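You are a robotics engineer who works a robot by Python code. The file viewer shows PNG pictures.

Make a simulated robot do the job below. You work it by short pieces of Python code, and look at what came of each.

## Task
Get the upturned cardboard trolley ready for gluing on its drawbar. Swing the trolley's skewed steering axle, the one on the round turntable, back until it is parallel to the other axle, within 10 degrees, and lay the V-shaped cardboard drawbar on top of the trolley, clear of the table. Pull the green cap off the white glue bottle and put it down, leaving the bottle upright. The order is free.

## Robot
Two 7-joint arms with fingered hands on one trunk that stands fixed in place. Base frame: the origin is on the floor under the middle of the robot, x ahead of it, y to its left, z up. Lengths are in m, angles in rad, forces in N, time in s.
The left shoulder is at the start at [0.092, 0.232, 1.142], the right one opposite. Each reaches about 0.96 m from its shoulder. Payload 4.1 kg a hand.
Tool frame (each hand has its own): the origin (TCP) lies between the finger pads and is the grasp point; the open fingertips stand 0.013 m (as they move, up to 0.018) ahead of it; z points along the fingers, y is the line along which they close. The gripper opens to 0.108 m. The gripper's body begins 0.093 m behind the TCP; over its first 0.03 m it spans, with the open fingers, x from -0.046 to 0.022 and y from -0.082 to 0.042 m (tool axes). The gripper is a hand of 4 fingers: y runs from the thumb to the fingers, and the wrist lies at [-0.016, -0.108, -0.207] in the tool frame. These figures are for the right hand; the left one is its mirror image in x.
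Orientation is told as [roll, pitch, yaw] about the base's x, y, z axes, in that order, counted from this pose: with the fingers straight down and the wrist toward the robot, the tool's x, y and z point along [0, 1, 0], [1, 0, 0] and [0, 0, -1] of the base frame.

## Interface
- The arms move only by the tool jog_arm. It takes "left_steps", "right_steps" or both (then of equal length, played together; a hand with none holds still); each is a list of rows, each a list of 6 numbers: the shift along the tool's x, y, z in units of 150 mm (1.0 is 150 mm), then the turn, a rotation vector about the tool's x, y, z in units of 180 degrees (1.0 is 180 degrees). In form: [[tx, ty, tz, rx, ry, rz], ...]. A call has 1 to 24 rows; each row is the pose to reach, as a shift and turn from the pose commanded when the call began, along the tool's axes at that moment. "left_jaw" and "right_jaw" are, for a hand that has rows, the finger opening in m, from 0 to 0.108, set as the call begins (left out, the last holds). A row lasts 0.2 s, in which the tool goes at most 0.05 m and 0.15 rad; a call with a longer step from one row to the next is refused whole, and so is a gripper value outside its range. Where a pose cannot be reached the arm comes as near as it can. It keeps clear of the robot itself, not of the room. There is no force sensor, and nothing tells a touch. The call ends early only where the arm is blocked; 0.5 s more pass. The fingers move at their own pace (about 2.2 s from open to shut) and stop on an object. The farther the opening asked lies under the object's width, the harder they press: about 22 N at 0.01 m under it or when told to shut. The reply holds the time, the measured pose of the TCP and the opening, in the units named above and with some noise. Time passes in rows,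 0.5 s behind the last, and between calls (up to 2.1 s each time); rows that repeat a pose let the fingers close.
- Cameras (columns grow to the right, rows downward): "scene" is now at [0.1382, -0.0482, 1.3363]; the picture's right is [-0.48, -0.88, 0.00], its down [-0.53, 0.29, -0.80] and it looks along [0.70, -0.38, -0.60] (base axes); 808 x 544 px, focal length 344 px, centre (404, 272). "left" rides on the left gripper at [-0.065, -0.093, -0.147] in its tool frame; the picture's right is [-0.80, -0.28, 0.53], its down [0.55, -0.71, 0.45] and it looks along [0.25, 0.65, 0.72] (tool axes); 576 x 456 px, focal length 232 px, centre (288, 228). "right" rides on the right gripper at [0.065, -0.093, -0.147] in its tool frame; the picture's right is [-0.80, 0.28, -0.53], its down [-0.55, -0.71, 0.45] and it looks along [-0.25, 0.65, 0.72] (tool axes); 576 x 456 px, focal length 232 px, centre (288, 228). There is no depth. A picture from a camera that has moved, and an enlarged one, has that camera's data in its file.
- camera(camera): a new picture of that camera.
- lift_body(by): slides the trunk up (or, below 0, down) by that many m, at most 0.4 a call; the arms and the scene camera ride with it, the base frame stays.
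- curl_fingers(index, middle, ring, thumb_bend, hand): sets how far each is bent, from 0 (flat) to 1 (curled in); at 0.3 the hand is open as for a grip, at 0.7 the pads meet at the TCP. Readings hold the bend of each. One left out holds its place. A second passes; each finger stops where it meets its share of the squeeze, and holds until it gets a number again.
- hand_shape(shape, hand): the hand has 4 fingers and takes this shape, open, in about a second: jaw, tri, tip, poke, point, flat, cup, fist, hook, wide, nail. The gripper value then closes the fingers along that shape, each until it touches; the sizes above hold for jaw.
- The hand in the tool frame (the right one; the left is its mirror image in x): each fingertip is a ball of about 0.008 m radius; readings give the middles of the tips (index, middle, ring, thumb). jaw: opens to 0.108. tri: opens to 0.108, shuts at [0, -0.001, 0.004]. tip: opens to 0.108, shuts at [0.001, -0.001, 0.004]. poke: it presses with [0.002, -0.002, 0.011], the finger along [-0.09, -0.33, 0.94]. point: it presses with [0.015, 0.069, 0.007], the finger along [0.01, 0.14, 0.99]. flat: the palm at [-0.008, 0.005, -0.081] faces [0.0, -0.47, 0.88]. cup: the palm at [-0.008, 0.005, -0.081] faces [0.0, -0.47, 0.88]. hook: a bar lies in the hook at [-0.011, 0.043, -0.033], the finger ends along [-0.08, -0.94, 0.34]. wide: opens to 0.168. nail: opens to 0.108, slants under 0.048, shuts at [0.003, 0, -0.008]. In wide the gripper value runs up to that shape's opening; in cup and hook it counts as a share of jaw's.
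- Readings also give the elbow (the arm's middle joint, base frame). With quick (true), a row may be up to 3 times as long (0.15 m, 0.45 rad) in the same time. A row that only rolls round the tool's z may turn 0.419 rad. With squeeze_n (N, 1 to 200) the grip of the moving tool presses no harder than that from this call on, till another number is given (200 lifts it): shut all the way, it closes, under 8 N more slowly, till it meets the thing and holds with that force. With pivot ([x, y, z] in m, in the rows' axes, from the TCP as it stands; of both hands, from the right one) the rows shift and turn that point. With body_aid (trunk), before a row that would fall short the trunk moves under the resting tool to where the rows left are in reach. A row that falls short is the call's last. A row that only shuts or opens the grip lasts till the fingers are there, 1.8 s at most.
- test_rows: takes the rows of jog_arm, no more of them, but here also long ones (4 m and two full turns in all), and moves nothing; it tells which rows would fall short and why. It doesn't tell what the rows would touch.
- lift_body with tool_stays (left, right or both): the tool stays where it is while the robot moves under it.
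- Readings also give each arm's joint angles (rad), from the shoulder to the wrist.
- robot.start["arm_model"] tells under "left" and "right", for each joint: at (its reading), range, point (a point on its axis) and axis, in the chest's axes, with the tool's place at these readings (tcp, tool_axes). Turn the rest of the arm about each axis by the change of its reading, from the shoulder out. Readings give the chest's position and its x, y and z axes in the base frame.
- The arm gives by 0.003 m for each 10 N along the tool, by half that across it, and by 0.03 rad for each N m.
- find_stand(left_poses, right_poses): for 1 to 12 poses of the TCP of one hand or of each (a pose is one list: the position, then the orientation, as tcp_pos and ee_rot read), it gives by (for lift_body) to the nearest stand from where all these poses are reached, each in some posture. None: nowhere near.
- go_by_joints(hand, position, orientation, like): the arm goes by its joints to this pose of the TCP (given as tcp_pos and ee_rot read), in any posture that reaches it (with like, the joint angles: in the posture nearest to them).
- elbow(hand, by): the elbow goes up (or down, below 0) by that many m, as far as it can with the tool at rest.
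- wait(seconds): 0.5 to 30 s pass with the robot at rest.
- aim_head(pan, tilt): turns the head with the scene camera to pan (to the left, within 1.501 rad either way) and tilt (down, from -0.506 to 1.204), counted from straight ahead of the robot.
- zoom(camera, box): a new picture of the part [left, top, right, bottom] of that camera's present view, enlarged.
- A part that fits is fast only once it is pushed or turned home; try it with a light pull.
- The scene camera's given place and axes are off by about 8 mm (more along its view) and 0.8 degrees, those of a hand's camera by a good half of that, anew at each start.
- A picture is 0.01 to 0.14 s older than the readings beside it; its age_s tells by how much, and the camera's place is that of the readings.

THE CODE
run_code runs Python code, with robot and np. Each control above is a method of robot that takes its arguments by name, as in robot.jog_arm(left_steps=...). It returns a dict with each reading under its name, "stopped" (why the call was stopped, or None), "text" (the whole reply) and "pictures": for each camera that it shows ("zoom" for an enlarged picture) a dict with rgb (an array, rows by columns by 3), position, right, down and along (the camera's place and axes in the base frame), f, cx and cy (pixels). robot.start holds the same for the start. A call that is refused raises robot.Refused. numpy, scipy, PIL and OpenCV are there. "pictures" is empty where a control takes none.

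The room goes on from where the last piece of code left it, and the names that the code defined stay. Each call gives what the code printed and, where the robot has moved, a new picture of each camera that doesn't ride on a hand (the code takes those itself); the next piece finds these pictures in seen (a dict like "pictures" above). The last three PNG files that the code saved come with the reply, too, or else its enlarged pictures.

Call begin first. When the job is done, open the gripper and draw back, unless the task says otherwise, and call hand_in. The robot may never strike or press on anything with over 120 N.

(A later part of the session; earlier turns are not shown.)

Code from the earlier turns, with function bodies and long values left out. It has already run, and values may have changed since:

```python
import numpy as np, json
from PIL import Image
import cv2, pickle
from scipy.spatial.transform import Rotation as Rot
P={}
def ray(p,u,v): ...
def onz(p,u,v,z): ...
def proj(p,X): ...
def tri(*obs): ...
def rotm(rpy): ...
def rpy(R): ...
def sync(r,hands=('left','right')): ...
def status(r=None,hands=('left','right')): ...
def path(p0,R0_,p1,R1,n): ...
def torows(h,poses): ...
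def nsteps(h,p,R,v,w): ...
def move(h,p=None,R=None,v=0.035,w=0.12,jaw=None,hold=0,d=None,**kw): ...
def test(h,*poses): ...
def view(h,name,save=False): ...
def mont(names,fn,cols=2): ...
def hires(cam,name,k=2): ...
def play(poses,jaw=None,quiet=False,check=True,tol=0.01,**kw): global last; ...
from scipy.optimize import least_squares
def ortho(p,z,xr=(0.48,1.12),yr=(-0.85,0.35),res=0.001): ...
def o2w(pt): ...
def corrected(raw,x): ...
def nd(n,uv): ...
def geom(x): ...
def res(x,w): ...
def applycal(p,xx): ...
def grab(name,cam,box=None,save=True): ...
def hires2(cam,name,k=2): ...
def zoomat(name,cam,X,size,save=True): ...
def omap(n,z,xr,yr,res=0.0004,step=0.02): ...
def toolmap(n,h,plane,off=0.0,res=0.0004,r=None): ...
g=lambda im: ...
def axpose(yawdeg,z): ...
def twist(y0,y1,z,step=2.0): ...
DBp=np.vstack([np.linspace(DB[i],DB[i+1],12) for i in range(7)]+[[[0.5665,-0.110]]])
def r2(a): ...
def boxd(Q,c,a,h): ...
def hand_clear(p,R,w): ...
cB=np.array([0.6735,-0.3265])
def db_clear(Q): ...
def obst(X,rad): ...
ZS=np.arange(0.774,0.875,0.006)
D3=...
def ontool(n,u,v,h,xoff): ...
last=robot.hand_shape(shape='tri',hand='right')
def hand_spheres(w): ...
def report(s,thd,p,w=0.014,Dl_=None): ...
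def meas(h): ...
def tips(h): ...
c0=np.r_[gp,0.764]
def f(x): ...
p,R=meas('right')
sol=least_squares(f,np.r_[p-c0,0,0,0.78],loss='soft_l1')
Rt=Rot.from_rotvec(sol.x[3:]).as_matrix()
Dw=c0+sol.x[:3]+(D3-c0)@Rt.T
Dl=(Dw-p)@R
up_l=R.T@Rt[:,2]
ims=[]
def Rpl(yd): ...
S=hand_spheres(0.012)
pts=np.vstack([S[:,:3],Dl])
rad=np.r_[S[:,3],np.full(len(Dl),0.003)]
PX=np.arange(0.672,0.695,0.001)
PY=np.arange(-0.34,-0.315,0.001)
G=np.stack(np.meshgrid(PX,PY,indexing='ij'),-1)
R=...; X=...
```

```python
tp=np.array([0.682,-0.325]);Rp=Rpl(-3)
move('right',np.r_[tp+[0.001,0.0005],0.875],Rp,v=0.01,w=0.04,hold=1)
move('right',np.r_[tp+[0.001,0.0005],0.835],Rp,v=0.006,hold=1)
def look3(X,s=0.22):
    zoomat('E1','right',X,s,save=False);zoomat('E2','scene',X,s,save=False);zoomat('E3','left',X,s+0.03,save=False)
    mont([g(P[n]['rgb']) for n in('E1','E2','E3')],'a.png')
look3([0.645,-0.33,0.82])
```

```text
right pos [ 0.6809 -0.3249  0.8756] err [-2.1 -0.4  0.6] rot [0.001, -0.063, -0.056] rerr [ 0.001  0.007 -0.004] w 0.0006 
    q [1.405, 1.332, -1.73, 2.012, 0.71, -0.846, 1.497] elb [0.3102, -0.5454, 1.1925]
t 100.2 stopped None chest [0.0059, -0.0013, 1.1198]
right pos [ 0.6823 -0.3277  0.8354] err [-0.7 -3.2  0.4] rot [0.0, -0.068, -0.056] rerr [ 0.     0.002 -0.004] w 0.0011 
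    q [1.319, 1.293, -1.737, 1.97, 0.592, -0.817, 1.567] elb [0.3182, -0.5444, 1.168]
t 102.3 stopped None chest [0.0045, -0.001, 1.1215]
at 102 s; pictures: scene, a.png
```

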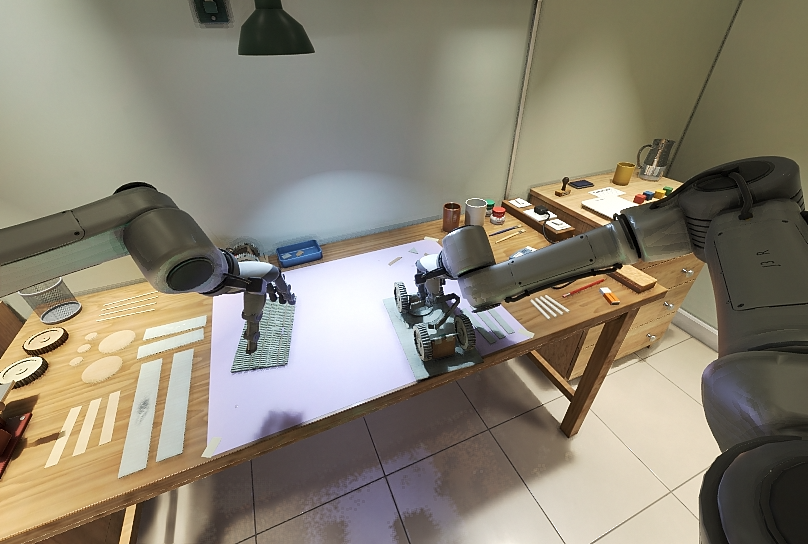

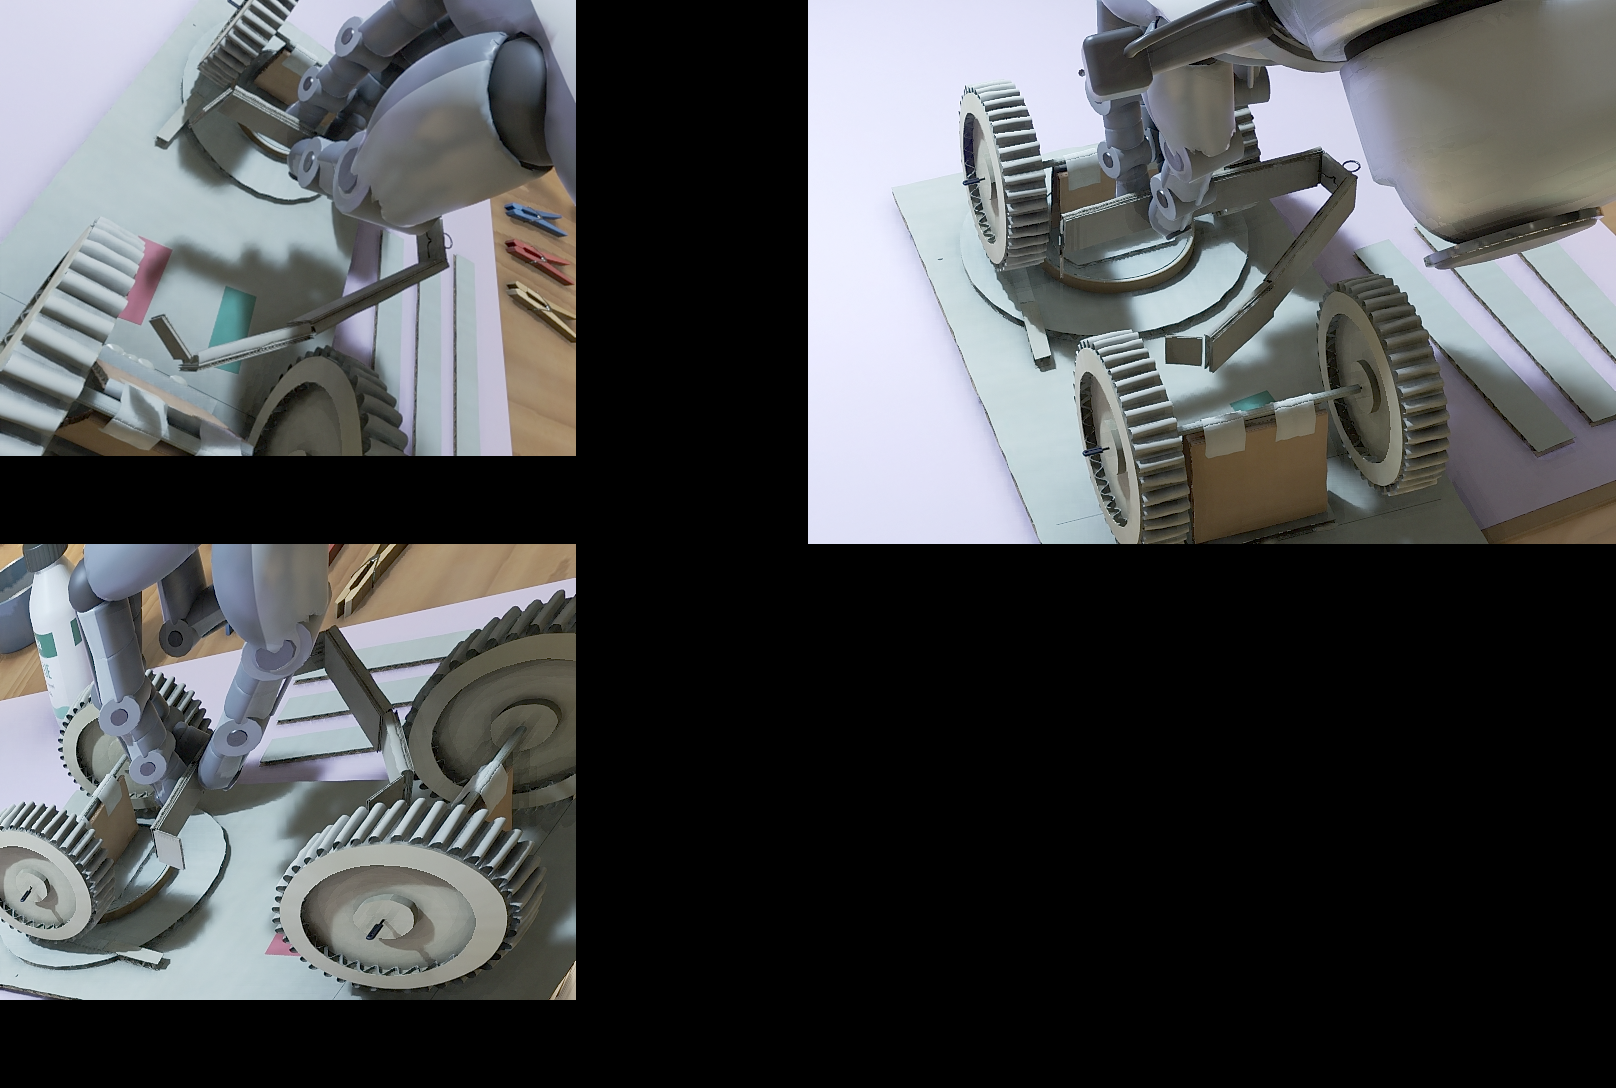

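```python
move('right',np.r_[tp+[0.001,0.002],0.81],Rp,v=0.005,hold=0)
move('right',np.r_[tp+[0.001,0.002],0.785],Rp,v=0.005,hold=1)
look3([0.645,-0.33,0.78])
```

```text
right pos [ 0.6808 -0.3238  0.8108] err [-2.2 -0.8  0.8] rot [-0.002, -0.07, -0.056] rerr [-0.002  0.    -0.004] w 0.0006 
    q [1.265, 1.265, -1.728, 1.943, 0.532, -0.808, 1.599] elb [0.3209, -0.5414, 1.1498]
t 104.0 stopped None chest [0.0045, -0.001, 1.1215]
right pos [ 0.682  -0.3232  0.7848] err [-1.  -0.2 -0.2] rot [-0.002, -0.07, -0.056] rerr [-0.002  0.    -0.004] w 0.0004 
    q [1.229, 1.234, -1.742, 1.901, 0.473, -0.784, 1.639] elb [0.3263, -0.5381, 1.135]
t 105.7 stopped None chest [0.0045, -0.0009, 1.1217]
at 106 s; pictures: scene, a.png
```

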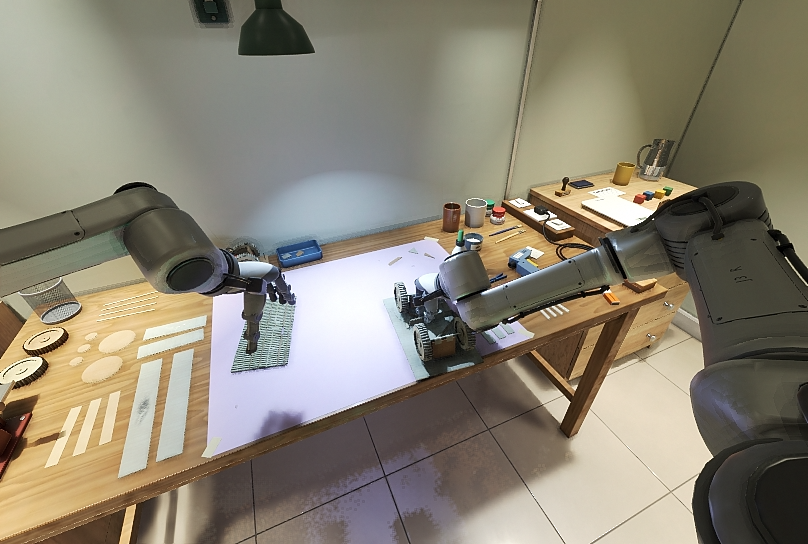

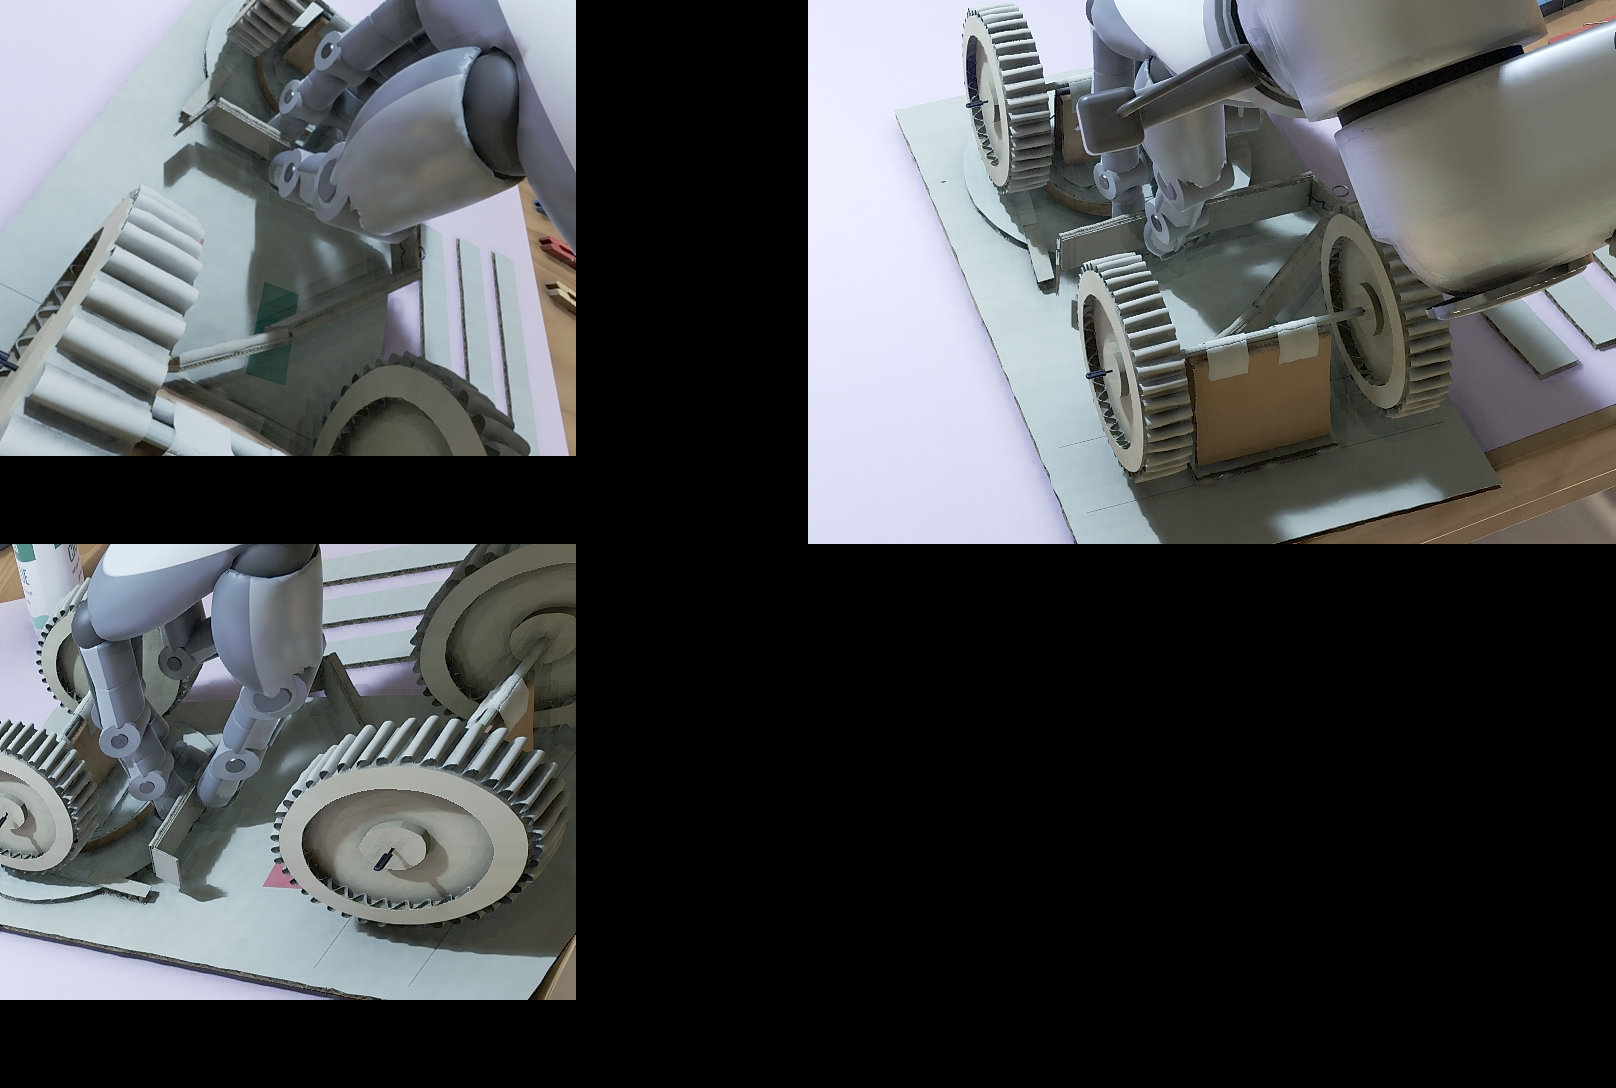

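```python
move('right',np.r_[tp+[-0.001,0.002],0.772],Rp,v=0.003,hold=1)
look3([0.655,-0.32,0.77],0.18)
```

```text
right pos [ 0.6802 -0.3235  0.7748] err [-0.8 -0.5  2.8] rot [-0.002, -0.074, -0.056] rerr [-0.002 -0.004 -0.004] w 0.0001 
    q [1.203, 1.222, -1.733, 1.89, 0.443, -0.784, 1.653] elb [0.3291, -0.5367, 1.1283]
t 107.4 stopped None chest [0.0038, -0.0007, 1.1213]
at 107 s; pictures: scene, a.png
```

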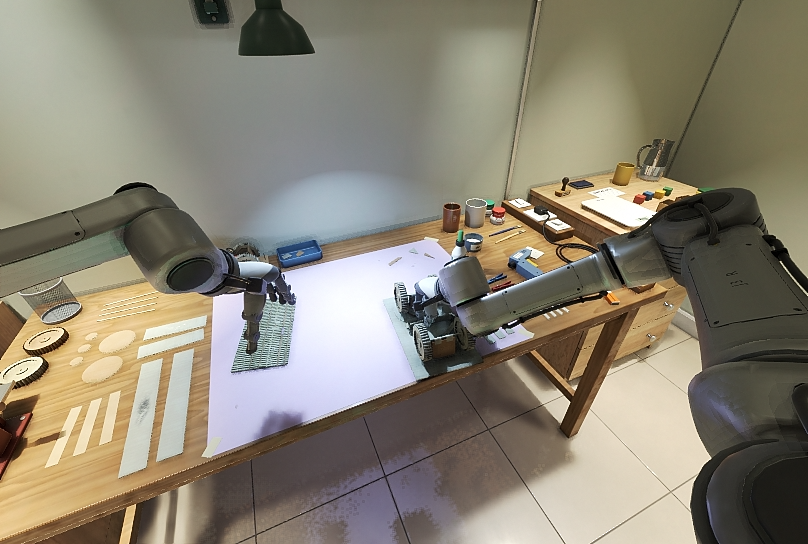

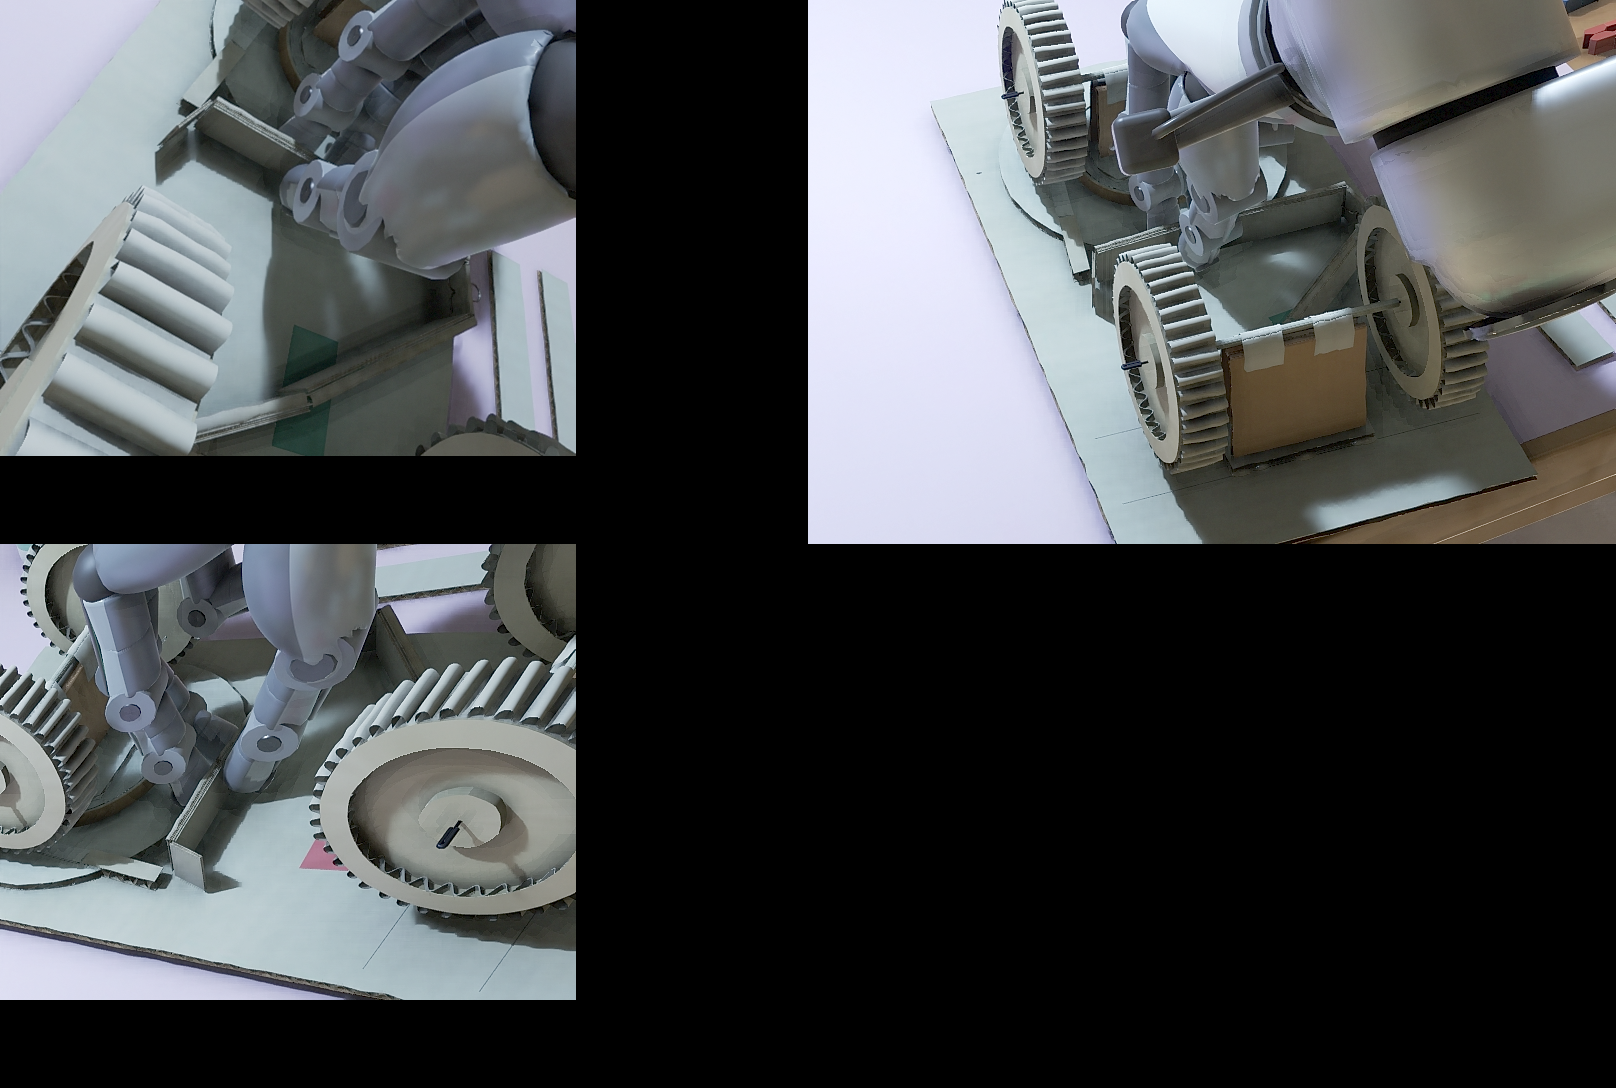

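```python
move('right',np.r_[tp+[-0.002,0.002],0.770],Rp,v=0.002,hold=1)
move('right',jaw=0.016,hold=3)
print(last['right_fingertips'])
look3([0.655,-0.32,0.77],0.18)
```

```text
right pos [ 0.68   -0.3236  0.7749] err [ 0.  -0.6  4.9] rot [0.0, -0.076, -0.056] rerr [-0.    -0.006 -0.004] w 0.0002 
    q [1.199, 1.223, -1.731, 1.89, 0.44, -0.78, 1.655] elb [0.3286, -0.5384, 1.1275]
t 108.5 stopped None chest [0.0036, -0.0005, 1.1213]
right pos [ 0.681  -0.3228  0.7722] err [1.  0.2 2.2] rot [0.001, -0.077, -0.057] rerr [ 0.001 -0.007 -0.005] w 0.0186 
    q [1.194, 1.222, -1.73, 1.888, 0.433, -0.782, 1.658] elb [0.3283, -0.5376, 1.1236]
t 110.6 stopped None chest [0.0041, -0.0007, 1.1212]
[[0.0088, 0.0175, 0.0028], [-0.0094, 0.014, 0.0026], [-0.0265, -0.0068, -0.0649], [0.002, -0.0052, 0.0]]
at 111 s; pictures: scene, a.png
```

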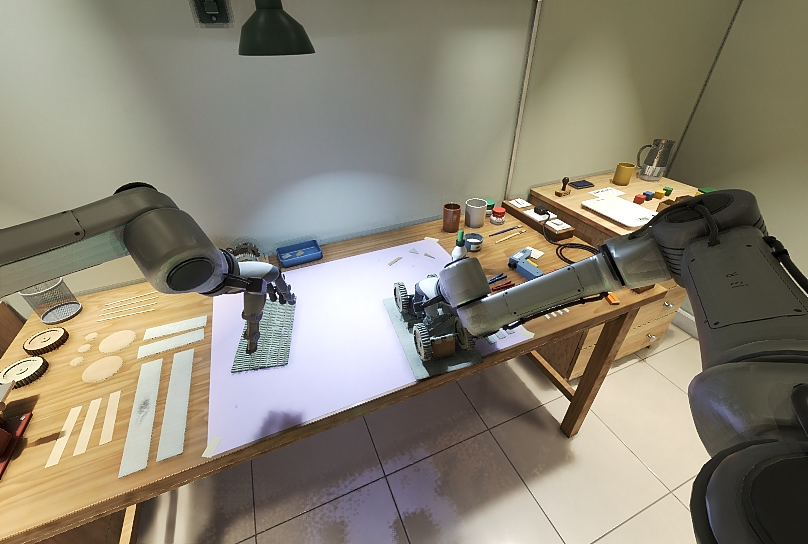

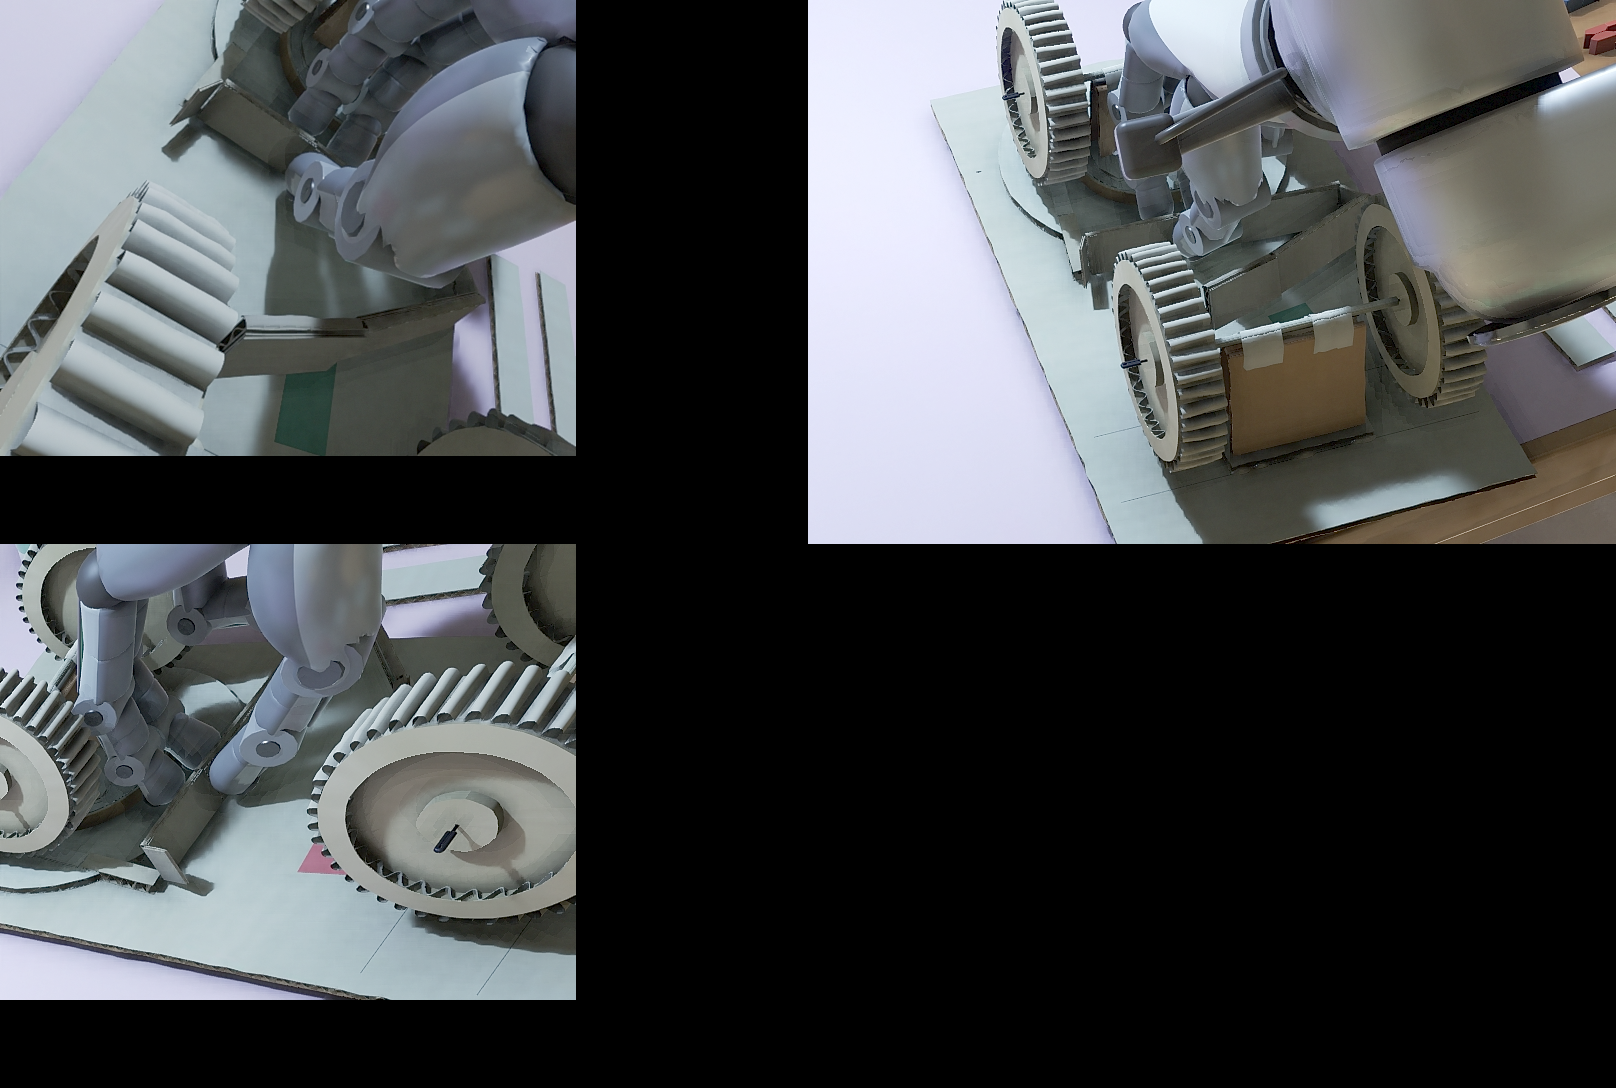

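```python
move('right',np.r_[tp+[-0.003,0.002],0.778],Rp,v=0.002,hold=2)
print(last['right_fingertips'])
look3([0.655,-0.32,0.77],0.18)
```

```text
right pos [ 0.6779 -0.3244  0.7784] err [-1.1 -1.4  0.4] rot [0.001, -0.068, -0.054] rerr [ 0.001  0.002 -0.002] w 0.0162 
    q [1.206, 1.234, -1.731, 1.904, 0.454, -0.787, 1.646] elb [0.324, -0.5409, 1.1289]
t 112.1 stopped None chest [0.005, -0.0002, 1.1216]
[[0.0082, 0.0152, 0.0044], [-0.0098, 0.0157, 0.0041], [-0.0271, -0.0079, -0.0596], [-0.0006, -0.0156, 0.0025]]
at 112 s; pictures: scene, a.png
```

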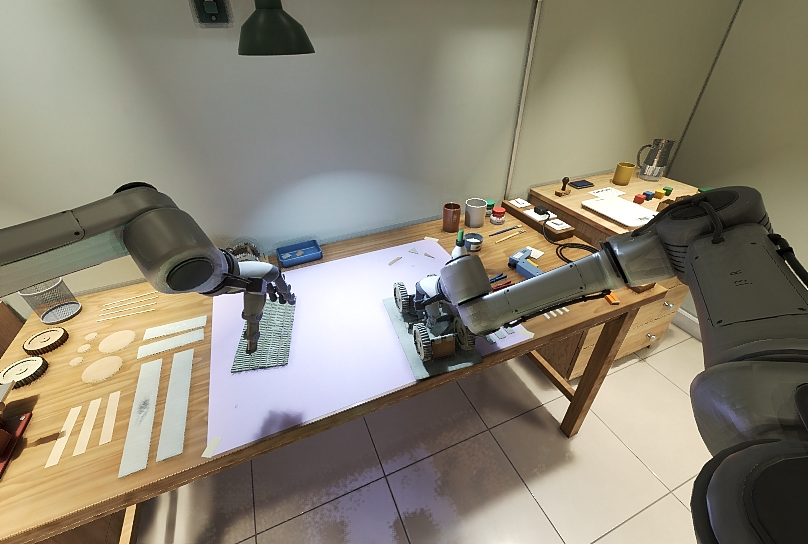

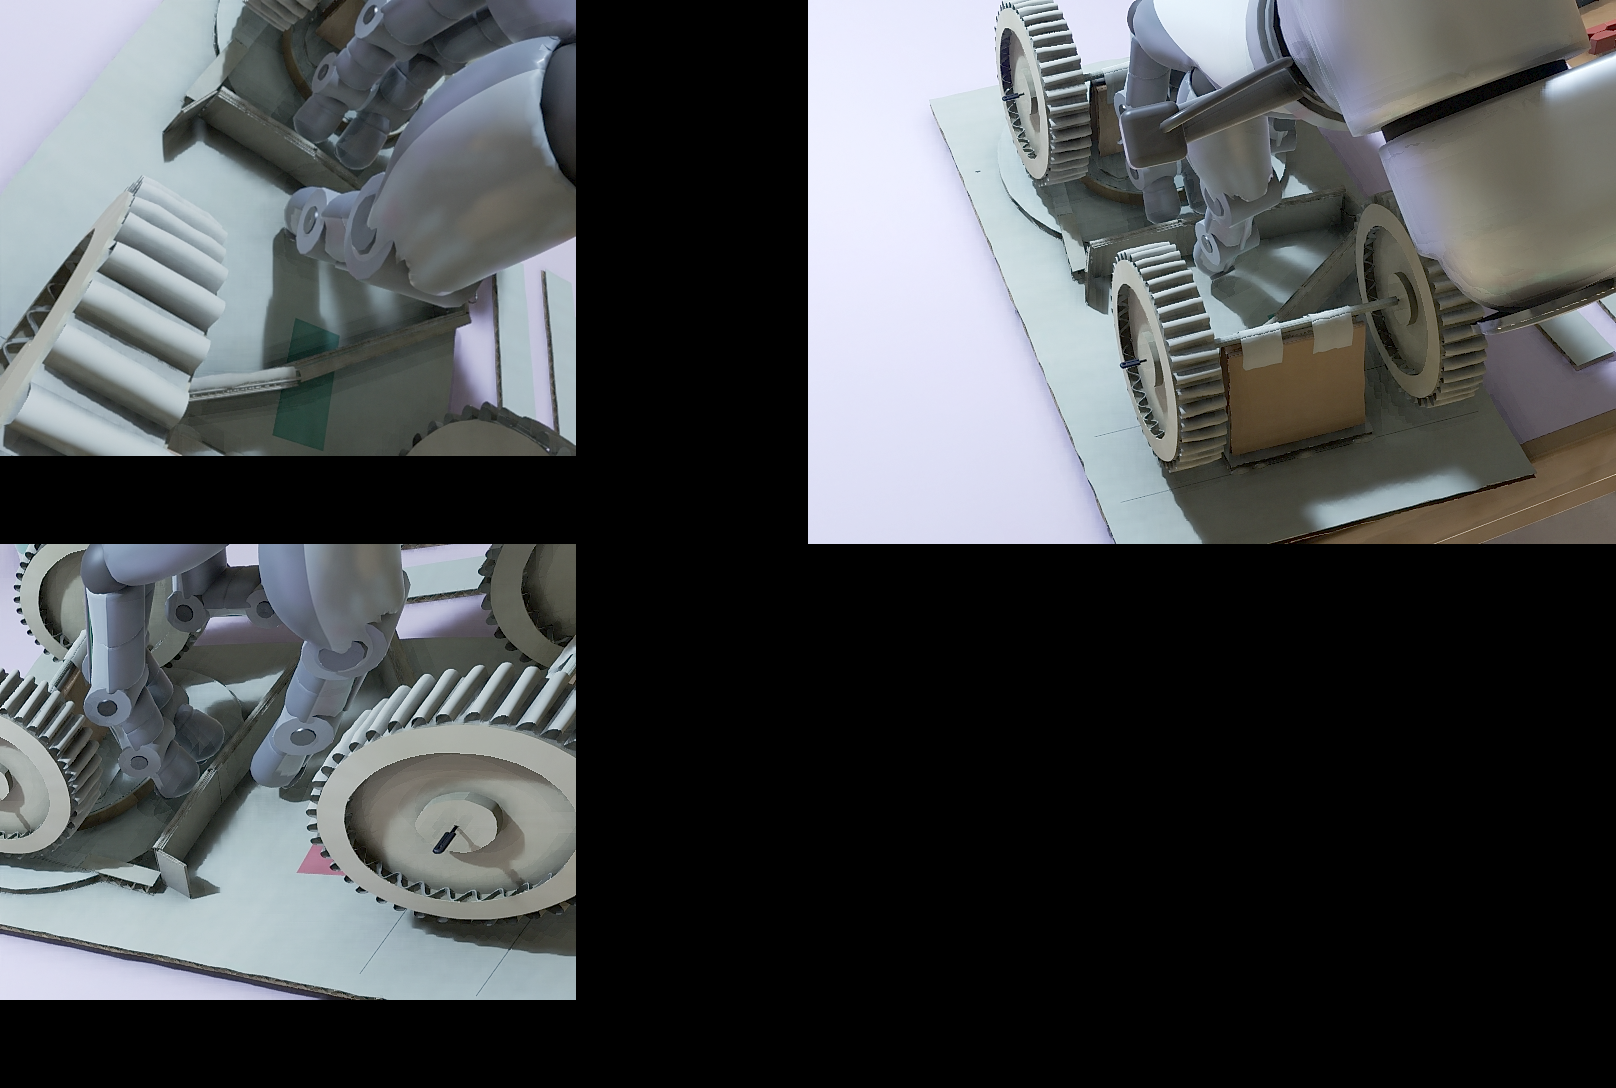

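```python
move('right',np.r_[tp+[0.0,0.002],0.80],Rp,v=0.005)
move('right',np.r_[tp+[0.0,0.002],0.90],Rp,v=0.015)
move('right',[0.66,-0.39,0.98],rotm([0,0.1,-0.3]),hold=2)
zoomat('T3','right',[0.66,-0.325,0.78],0.36,save=False)
zoomat('T4','left',[0.66,-0.325,0.78],0.3,save=False)
zoomat('T5','scene',[0.66,-0.325,0.78],0.3,save=False)
mont([g(P[n]['rgb']) for n in('T3','T4','T5')],'b.png')
mont([g(omap('T3',0.810,(0.52,0.84),(-0.44,-0.22))),g(omap('T3',0.765,(0.52,0.84),(-0.44,-0.22)))],'a.png')
```

```text
right pos [ 0.6804 -0.3238  0.7992] err [-1.6 -0.8 -0.8] rot [0.001, -0.068, -0.056] rerr [ 0.001  0.002 -0.004] w 0.0162 
    q [1.244, 1.253, -1.726, 1.929, 0.508, -0.801, 1.611] elb [0.3241, -0.54, 1.1442]
t 113.5 stopped None chest [0.005, -0.0002, 1.1216]
right pos [ 0.6792 -0.3236  0.8997] err [-2.8 -0.6 -0.3] rot [0.0, -0.069, -0.057] rerr [ 0.     0.001 -0.005] w 0.0162 
    q [1.477, 1.354, -1.758, 2.04, 0.756, -0.857, 1.487] elb [0.3063, -0.5456, 1.2054]
t 115.2 stopped None chest [0.0042, -0.001, 1.1184]
right pos [ 0.6597 -0.3922  0.9807] err [-0.3 -2.2  0.7] rot [0.007, 0.107, -0.302] rerr [ 0.009  0.005 -0.003] w 0.0162 
    q [1.665, 1.459, -1.714, 1.981, 1.253, -1.073, 1.297] elb [0.2731, -0.551, 1.2526]
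t 116.6 stopped None chest [0.0044, -0.0011, 1.1184]
at 117 s; pictures: scene, b.png, a.png
```

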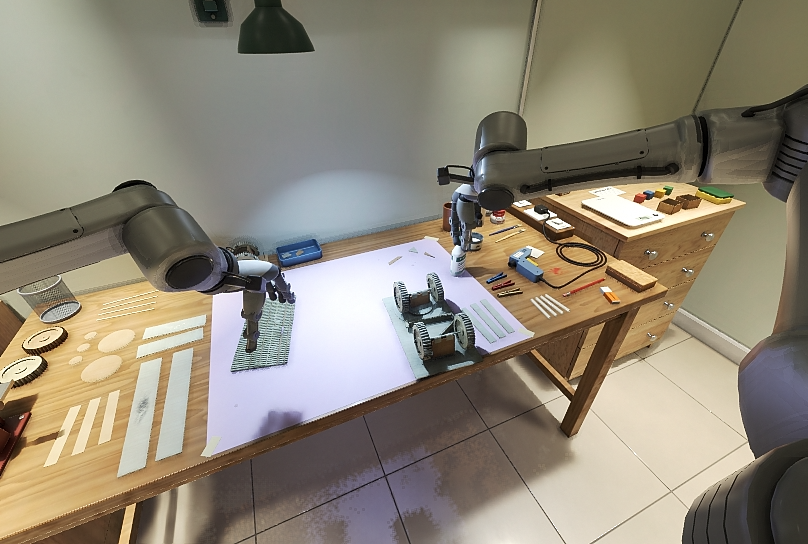

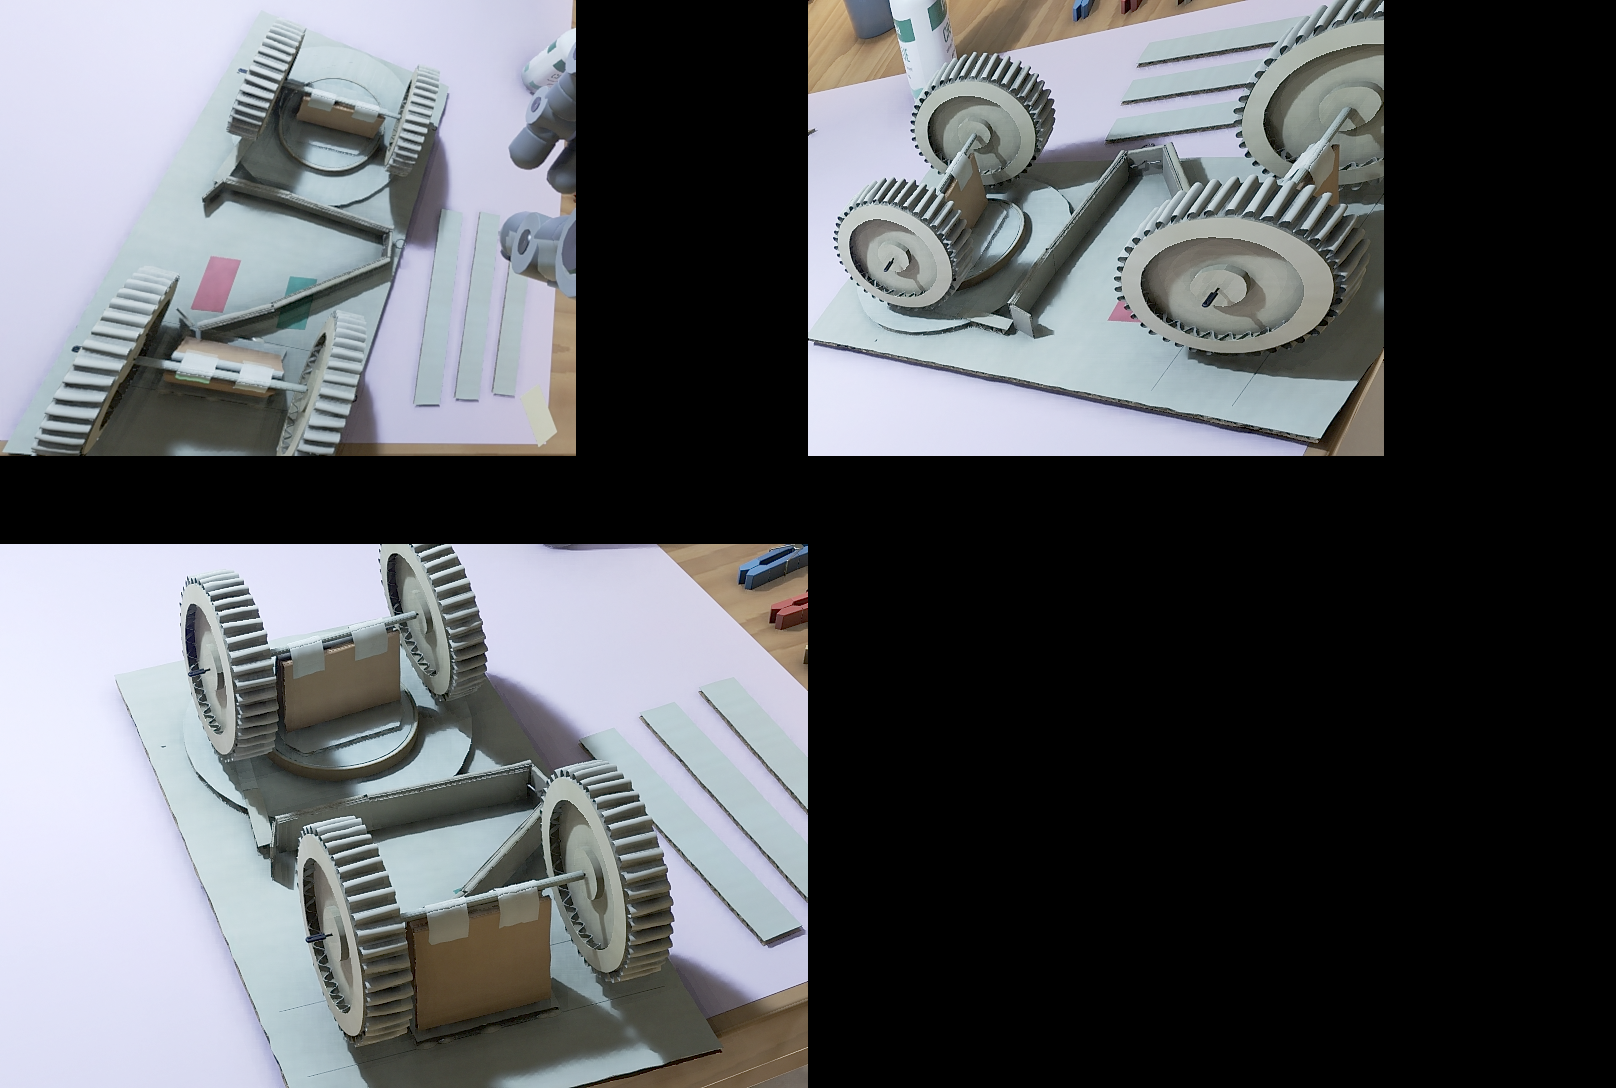

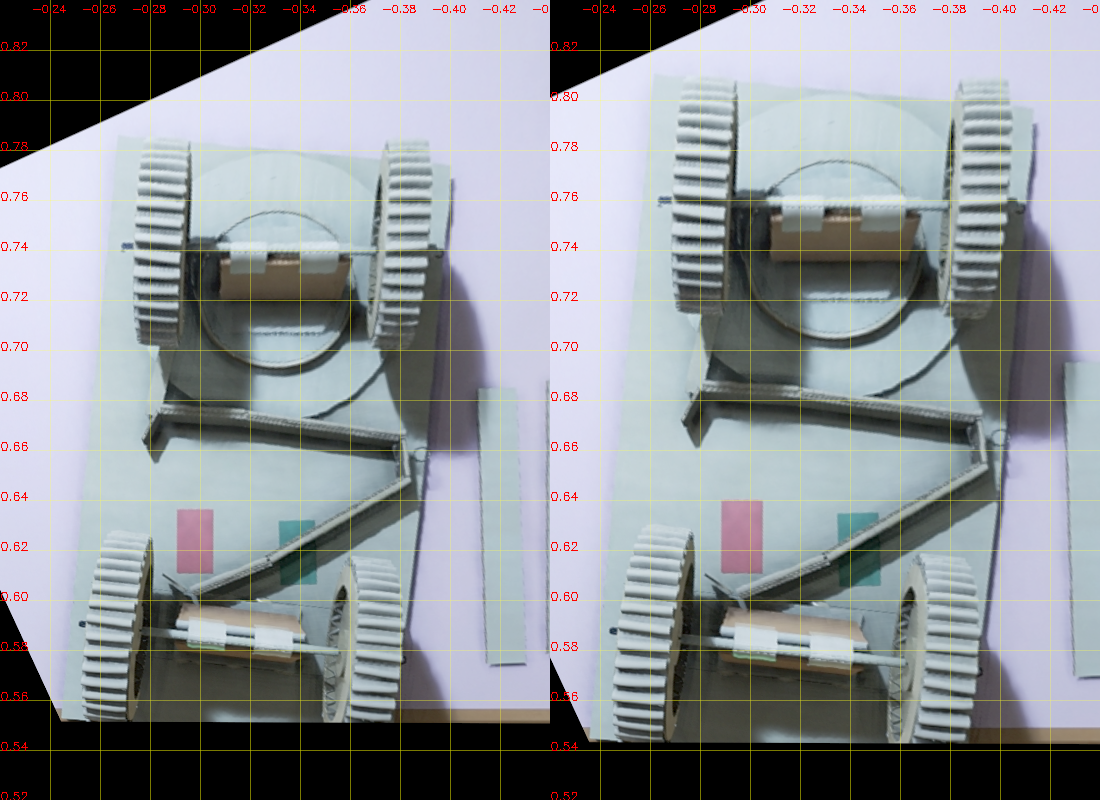

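```python
last=robot.hand_shape(shape='jaw',hand='right')
C0=np.array([0.7435,-0.3315,0])
move('right',*axpose(0,0.92),jaw=0.03,hold=2)
move('right',*axpose(0,0.83),v=0.02)
move('right',*axpose(0,0.798),v=0.01,hold=1)
move('right',jaw=0.0,hold=4,squeeze_n=12)
twist(0,-3.0,0.798,step=1.0)
move('right',jaw=0.03,hold=3)
move('right',*axpose(-3,0.90),v=0.015)
move('right',[0.66,-0.39,0.98],rotm([0,0.1,-0.3]),hold=2)
zoomat('T3','right',[0.66,-0.325,0.78],0.38,save=False)
mont([g(omap('T3',0.810,(0.52,0.84),(-0.44,-0.22))),g(omap('T3',0.765,(0.52,0.84),(-0.44,-0.22)))],'a.png')
```

```text
right pos [ 0.7428 -0.3244  0.9197] err [-0.7 -0.9 -0.3] rot [0.002, 0.006, -0.009] rerr [ 0.002  0.006 -0.009] w 0.0339 
    q [1.557, 1.234, -1.731, 1.787, 1.094, -0.81, 1.171] elb [0.3447, -0.5114, 1.2161]
t 119.3 stopped None chest [0.0053, -0.0015, 1.1184]
right pos [ 0.7418 -0.3236  0.8298] err [-1.7 -0.1 -0.2] rot [0.002, 0.006, -0.009] rerr [ 0.002  0.006 -0.009] w 0.0306 
    q [1.391, 1.162, -1.742, 1.723, 0.892, -0.723, 1.295] elb [0.3576, -0.5065, 1.1631]
t 120.9 stopped None chest [0.0056, -0.0015, 1.1185]
right pos [ 0.742  -0.3257  0.7981] err [-1.5 -2.2  0.1] rot [0.002, 0.006, -0.009] rerr [ 0.002  0.006 -0.009] w 0.0306 
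    q [1.326, 1.131, -1.731, 1.684, 0.826, -0.698, 1.326] elb [0.3595, -0.5073, 1.1444]
t 122.0 stopped None chest [0.0058, -0.0017, 1.1185]
right pos [ 0.7419 -0.3257  0.7981] err [-1.6 -2.2  0.1] rot [0.002, 0.006, -0.009] rerr [ 0.002  0.006 -0.009] w 0.0056 
    q [1.326, 1.133, -1.731, 1.686, 0.824, -0.698, 1.328] elb [0.3595, -0.5073, 1.1444]
t 124.7 stopped None chest [0.0057, -0.0017, 1.1185]
right pos [ 0.7432 -0.324   0.7984] err [-0.7 -0.5  0.4] rot [0.003, 0.005, -0.053] rerr [ 0.003  0.005 -0.001] w 0.0063 
    q [1.344, 1.127, -1.749, 1.693, 0.817, -0.724, 1.384] elb [0.3654, -0.5031, 1.1428]
t 126.5 stopped None chest [0.0066, -0.0007, 1.1162]
right pos [ 0.7432 -0.324   0.7987] err [-0.7 -0.5  0.7] rot [0.005, 0.005, -0.053] rerr [ 0.005  0.005 -0.001] w 0.0311 
    q [1.346, 1.129, -1.751, 1.693, 0.819, -0.724, 1.384] elb [0.3654, -0.5031, 1.1428]
t 128.5 stopped None chest [0.0065, -0.0007, 1.1162]
right pos [ 0.7427 -0.3244  0.9004] err [-1.2 -0.9  0.4] rot [0.005, 0.005, -0.053] rerr [ 0.005  0.005 -0.001] w 0.0311 
    q [1.501, 1.215, -1.712, 1.777, 1.028, -0.826, 1.244] elb [0.3508, -0.5143, 1.2014]
t 130.5 stopped None chest [0.0057, -0.0006, 1.1205]
right pos [ 0.6584 -0.3897  0.9796] err [-1.6  0.3 -0.4] rot [0.005, 0.101, -0.3] rerr [ 0.005 -0.001 -0.001] w 0.0311 
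    q [1.656, 1.461, -1.696, 1.99, 1.244, -1.086, 1.304] elb [0.276, -0.5509, 1.2507]
t 131.8 stopped None chest [0.004, -0.002, 1.1155]
at 132 s; pictures: scene, a.png
```

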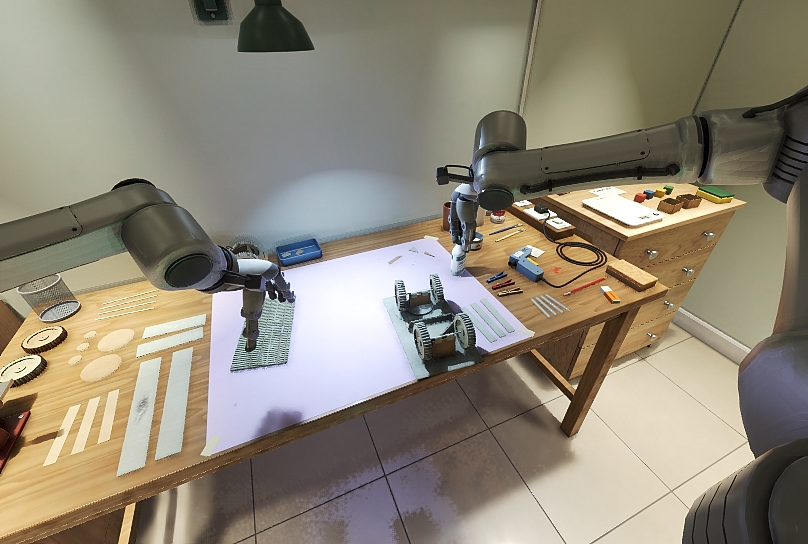

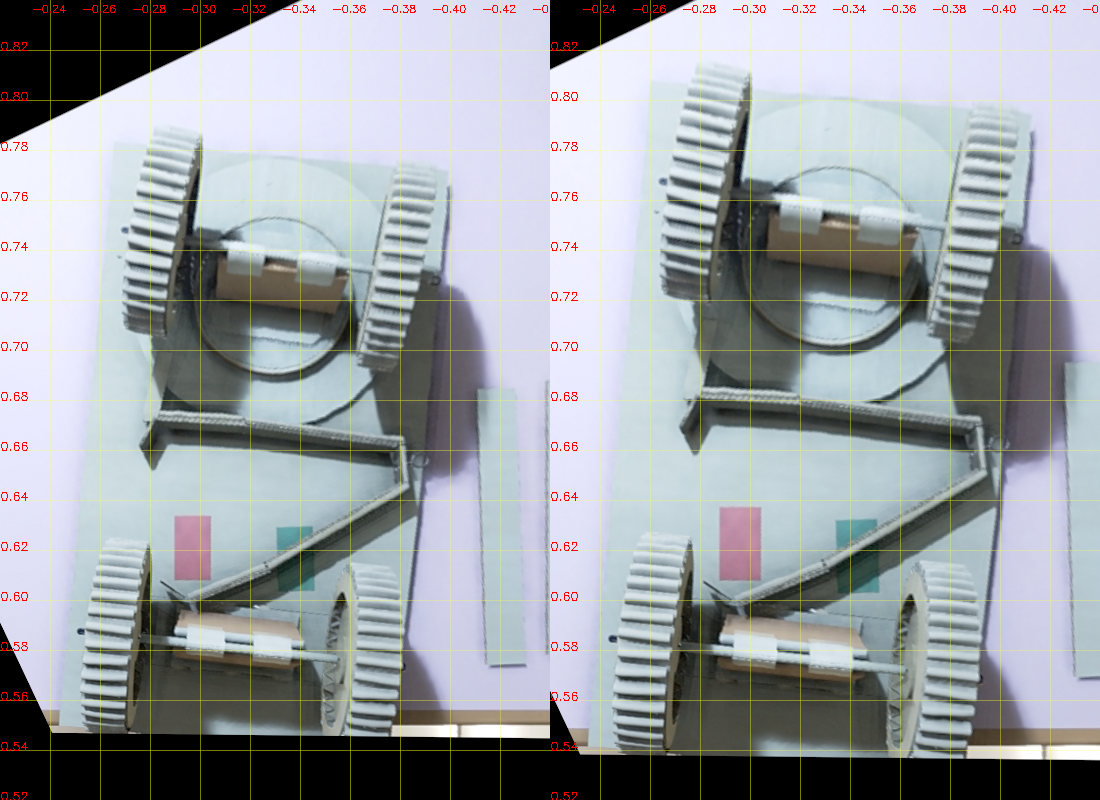

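```python
def side(psi,beta):
    psi,beta=np.radians([psi,beta]);h=np.array([np.cos(psi),np.sin(psi),0]);u=np.array([0,0,1.])
    z=np.cos(beta)*h-np.sin(beta)*u;x_=np.sin(beta)*h+np.cos(beta)*u
    return np.stack([x_,np.cross(z,x_),z],1)
B0=np.array([0.847,-0.510,0])
zoomat('B1','left',B0+[0,0,0.82],0.2,save=False);zoomat('B2','scene',B0+[0,0,0.82],0.2,save=False)
def vmap(n,c,res=0.0003):
    p=P[n];d=c[:2]-p['position'][:2];d/=np.linalg.norm(d);r_=np.array([d[1],-d[0],0])
    a=np.arange(-0.045,0.045,res);zz=np.arange(0.91,0.73,-res);Zz,A=np.meshgrid(zz,a,indexing='ij')
    W=np.array([c[0],c[1],0])+A[...,None]*r_+Zz[...,None]*[0,0,1]
    uv=proj(p,W).astype(np.float32)-0.5;im=cv2.remap(p['rgb'],uv[...,0],uv[...,1],cv2.INTER_LINEAR)
    ov=im.copy()
    for v in np.arange(0.74,0.91,0.01):
        k=int(round((0.91-v)/res));cv2.line(ov,(0,k),(999,k),(255,255,0),1);cv2.putText(im,'%.2f'%v,(0,k),0,0.35,(255,0,0),1)
    for v in np.arange(-0.04,0.045,0.01):
        k=int(round((v+0.045)/res));cv2.line(ov,(k,0),(k,999),(255,0,0) if abs(v)<1e-6 else (255,255,0),1)
    im=cv2.addWeighted(ov,.35,im,.65,0);cv2.putText(im,'%s %.0f'%(n,np.degrees(np.arctan2(d[1],d[0]))),(60,15),0,0.5,(255,0,0),2)
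    return im
mont([vmap(n,B0) for n in('B1','B2','r2','R3','R4')],'a.png',cols=5)
for be in (25,35):
    R=side(27,be);G_=B0+[0,0,0.805]
    test('right',([0.66,-0.52,0.99],side(15,55)),(G_-0.1*R[:,2]+[0,0,0.04],R),(G_,R),(G_+[0,0,0.16],R),([0.68,-0.08,0.965],side(45,be)),([0.68,-0.08,0.81],side(45,be)))
print(rpy(side(27,30)))
```

```text
every row is in reach
right fingertips at the last pose, as now bent (base frame): [[0.701, -0.092, 0.816], [0.695, -0.097, 0.801], [0.688, -0.105, 0.786], [0.665, -0.062, 0.809]]
every row is in reach
right fingertips at the last pose, as now bent (base frame): [[0.702, -0.092, 0.815], [0.694, -0.098, 0.801], [0.685, -0.108, 0.788], [0.664, -0.062, 0.808]]
[ 1.0472  0.     -1.0996]
at 132 s; pictures: scene, a.png
```

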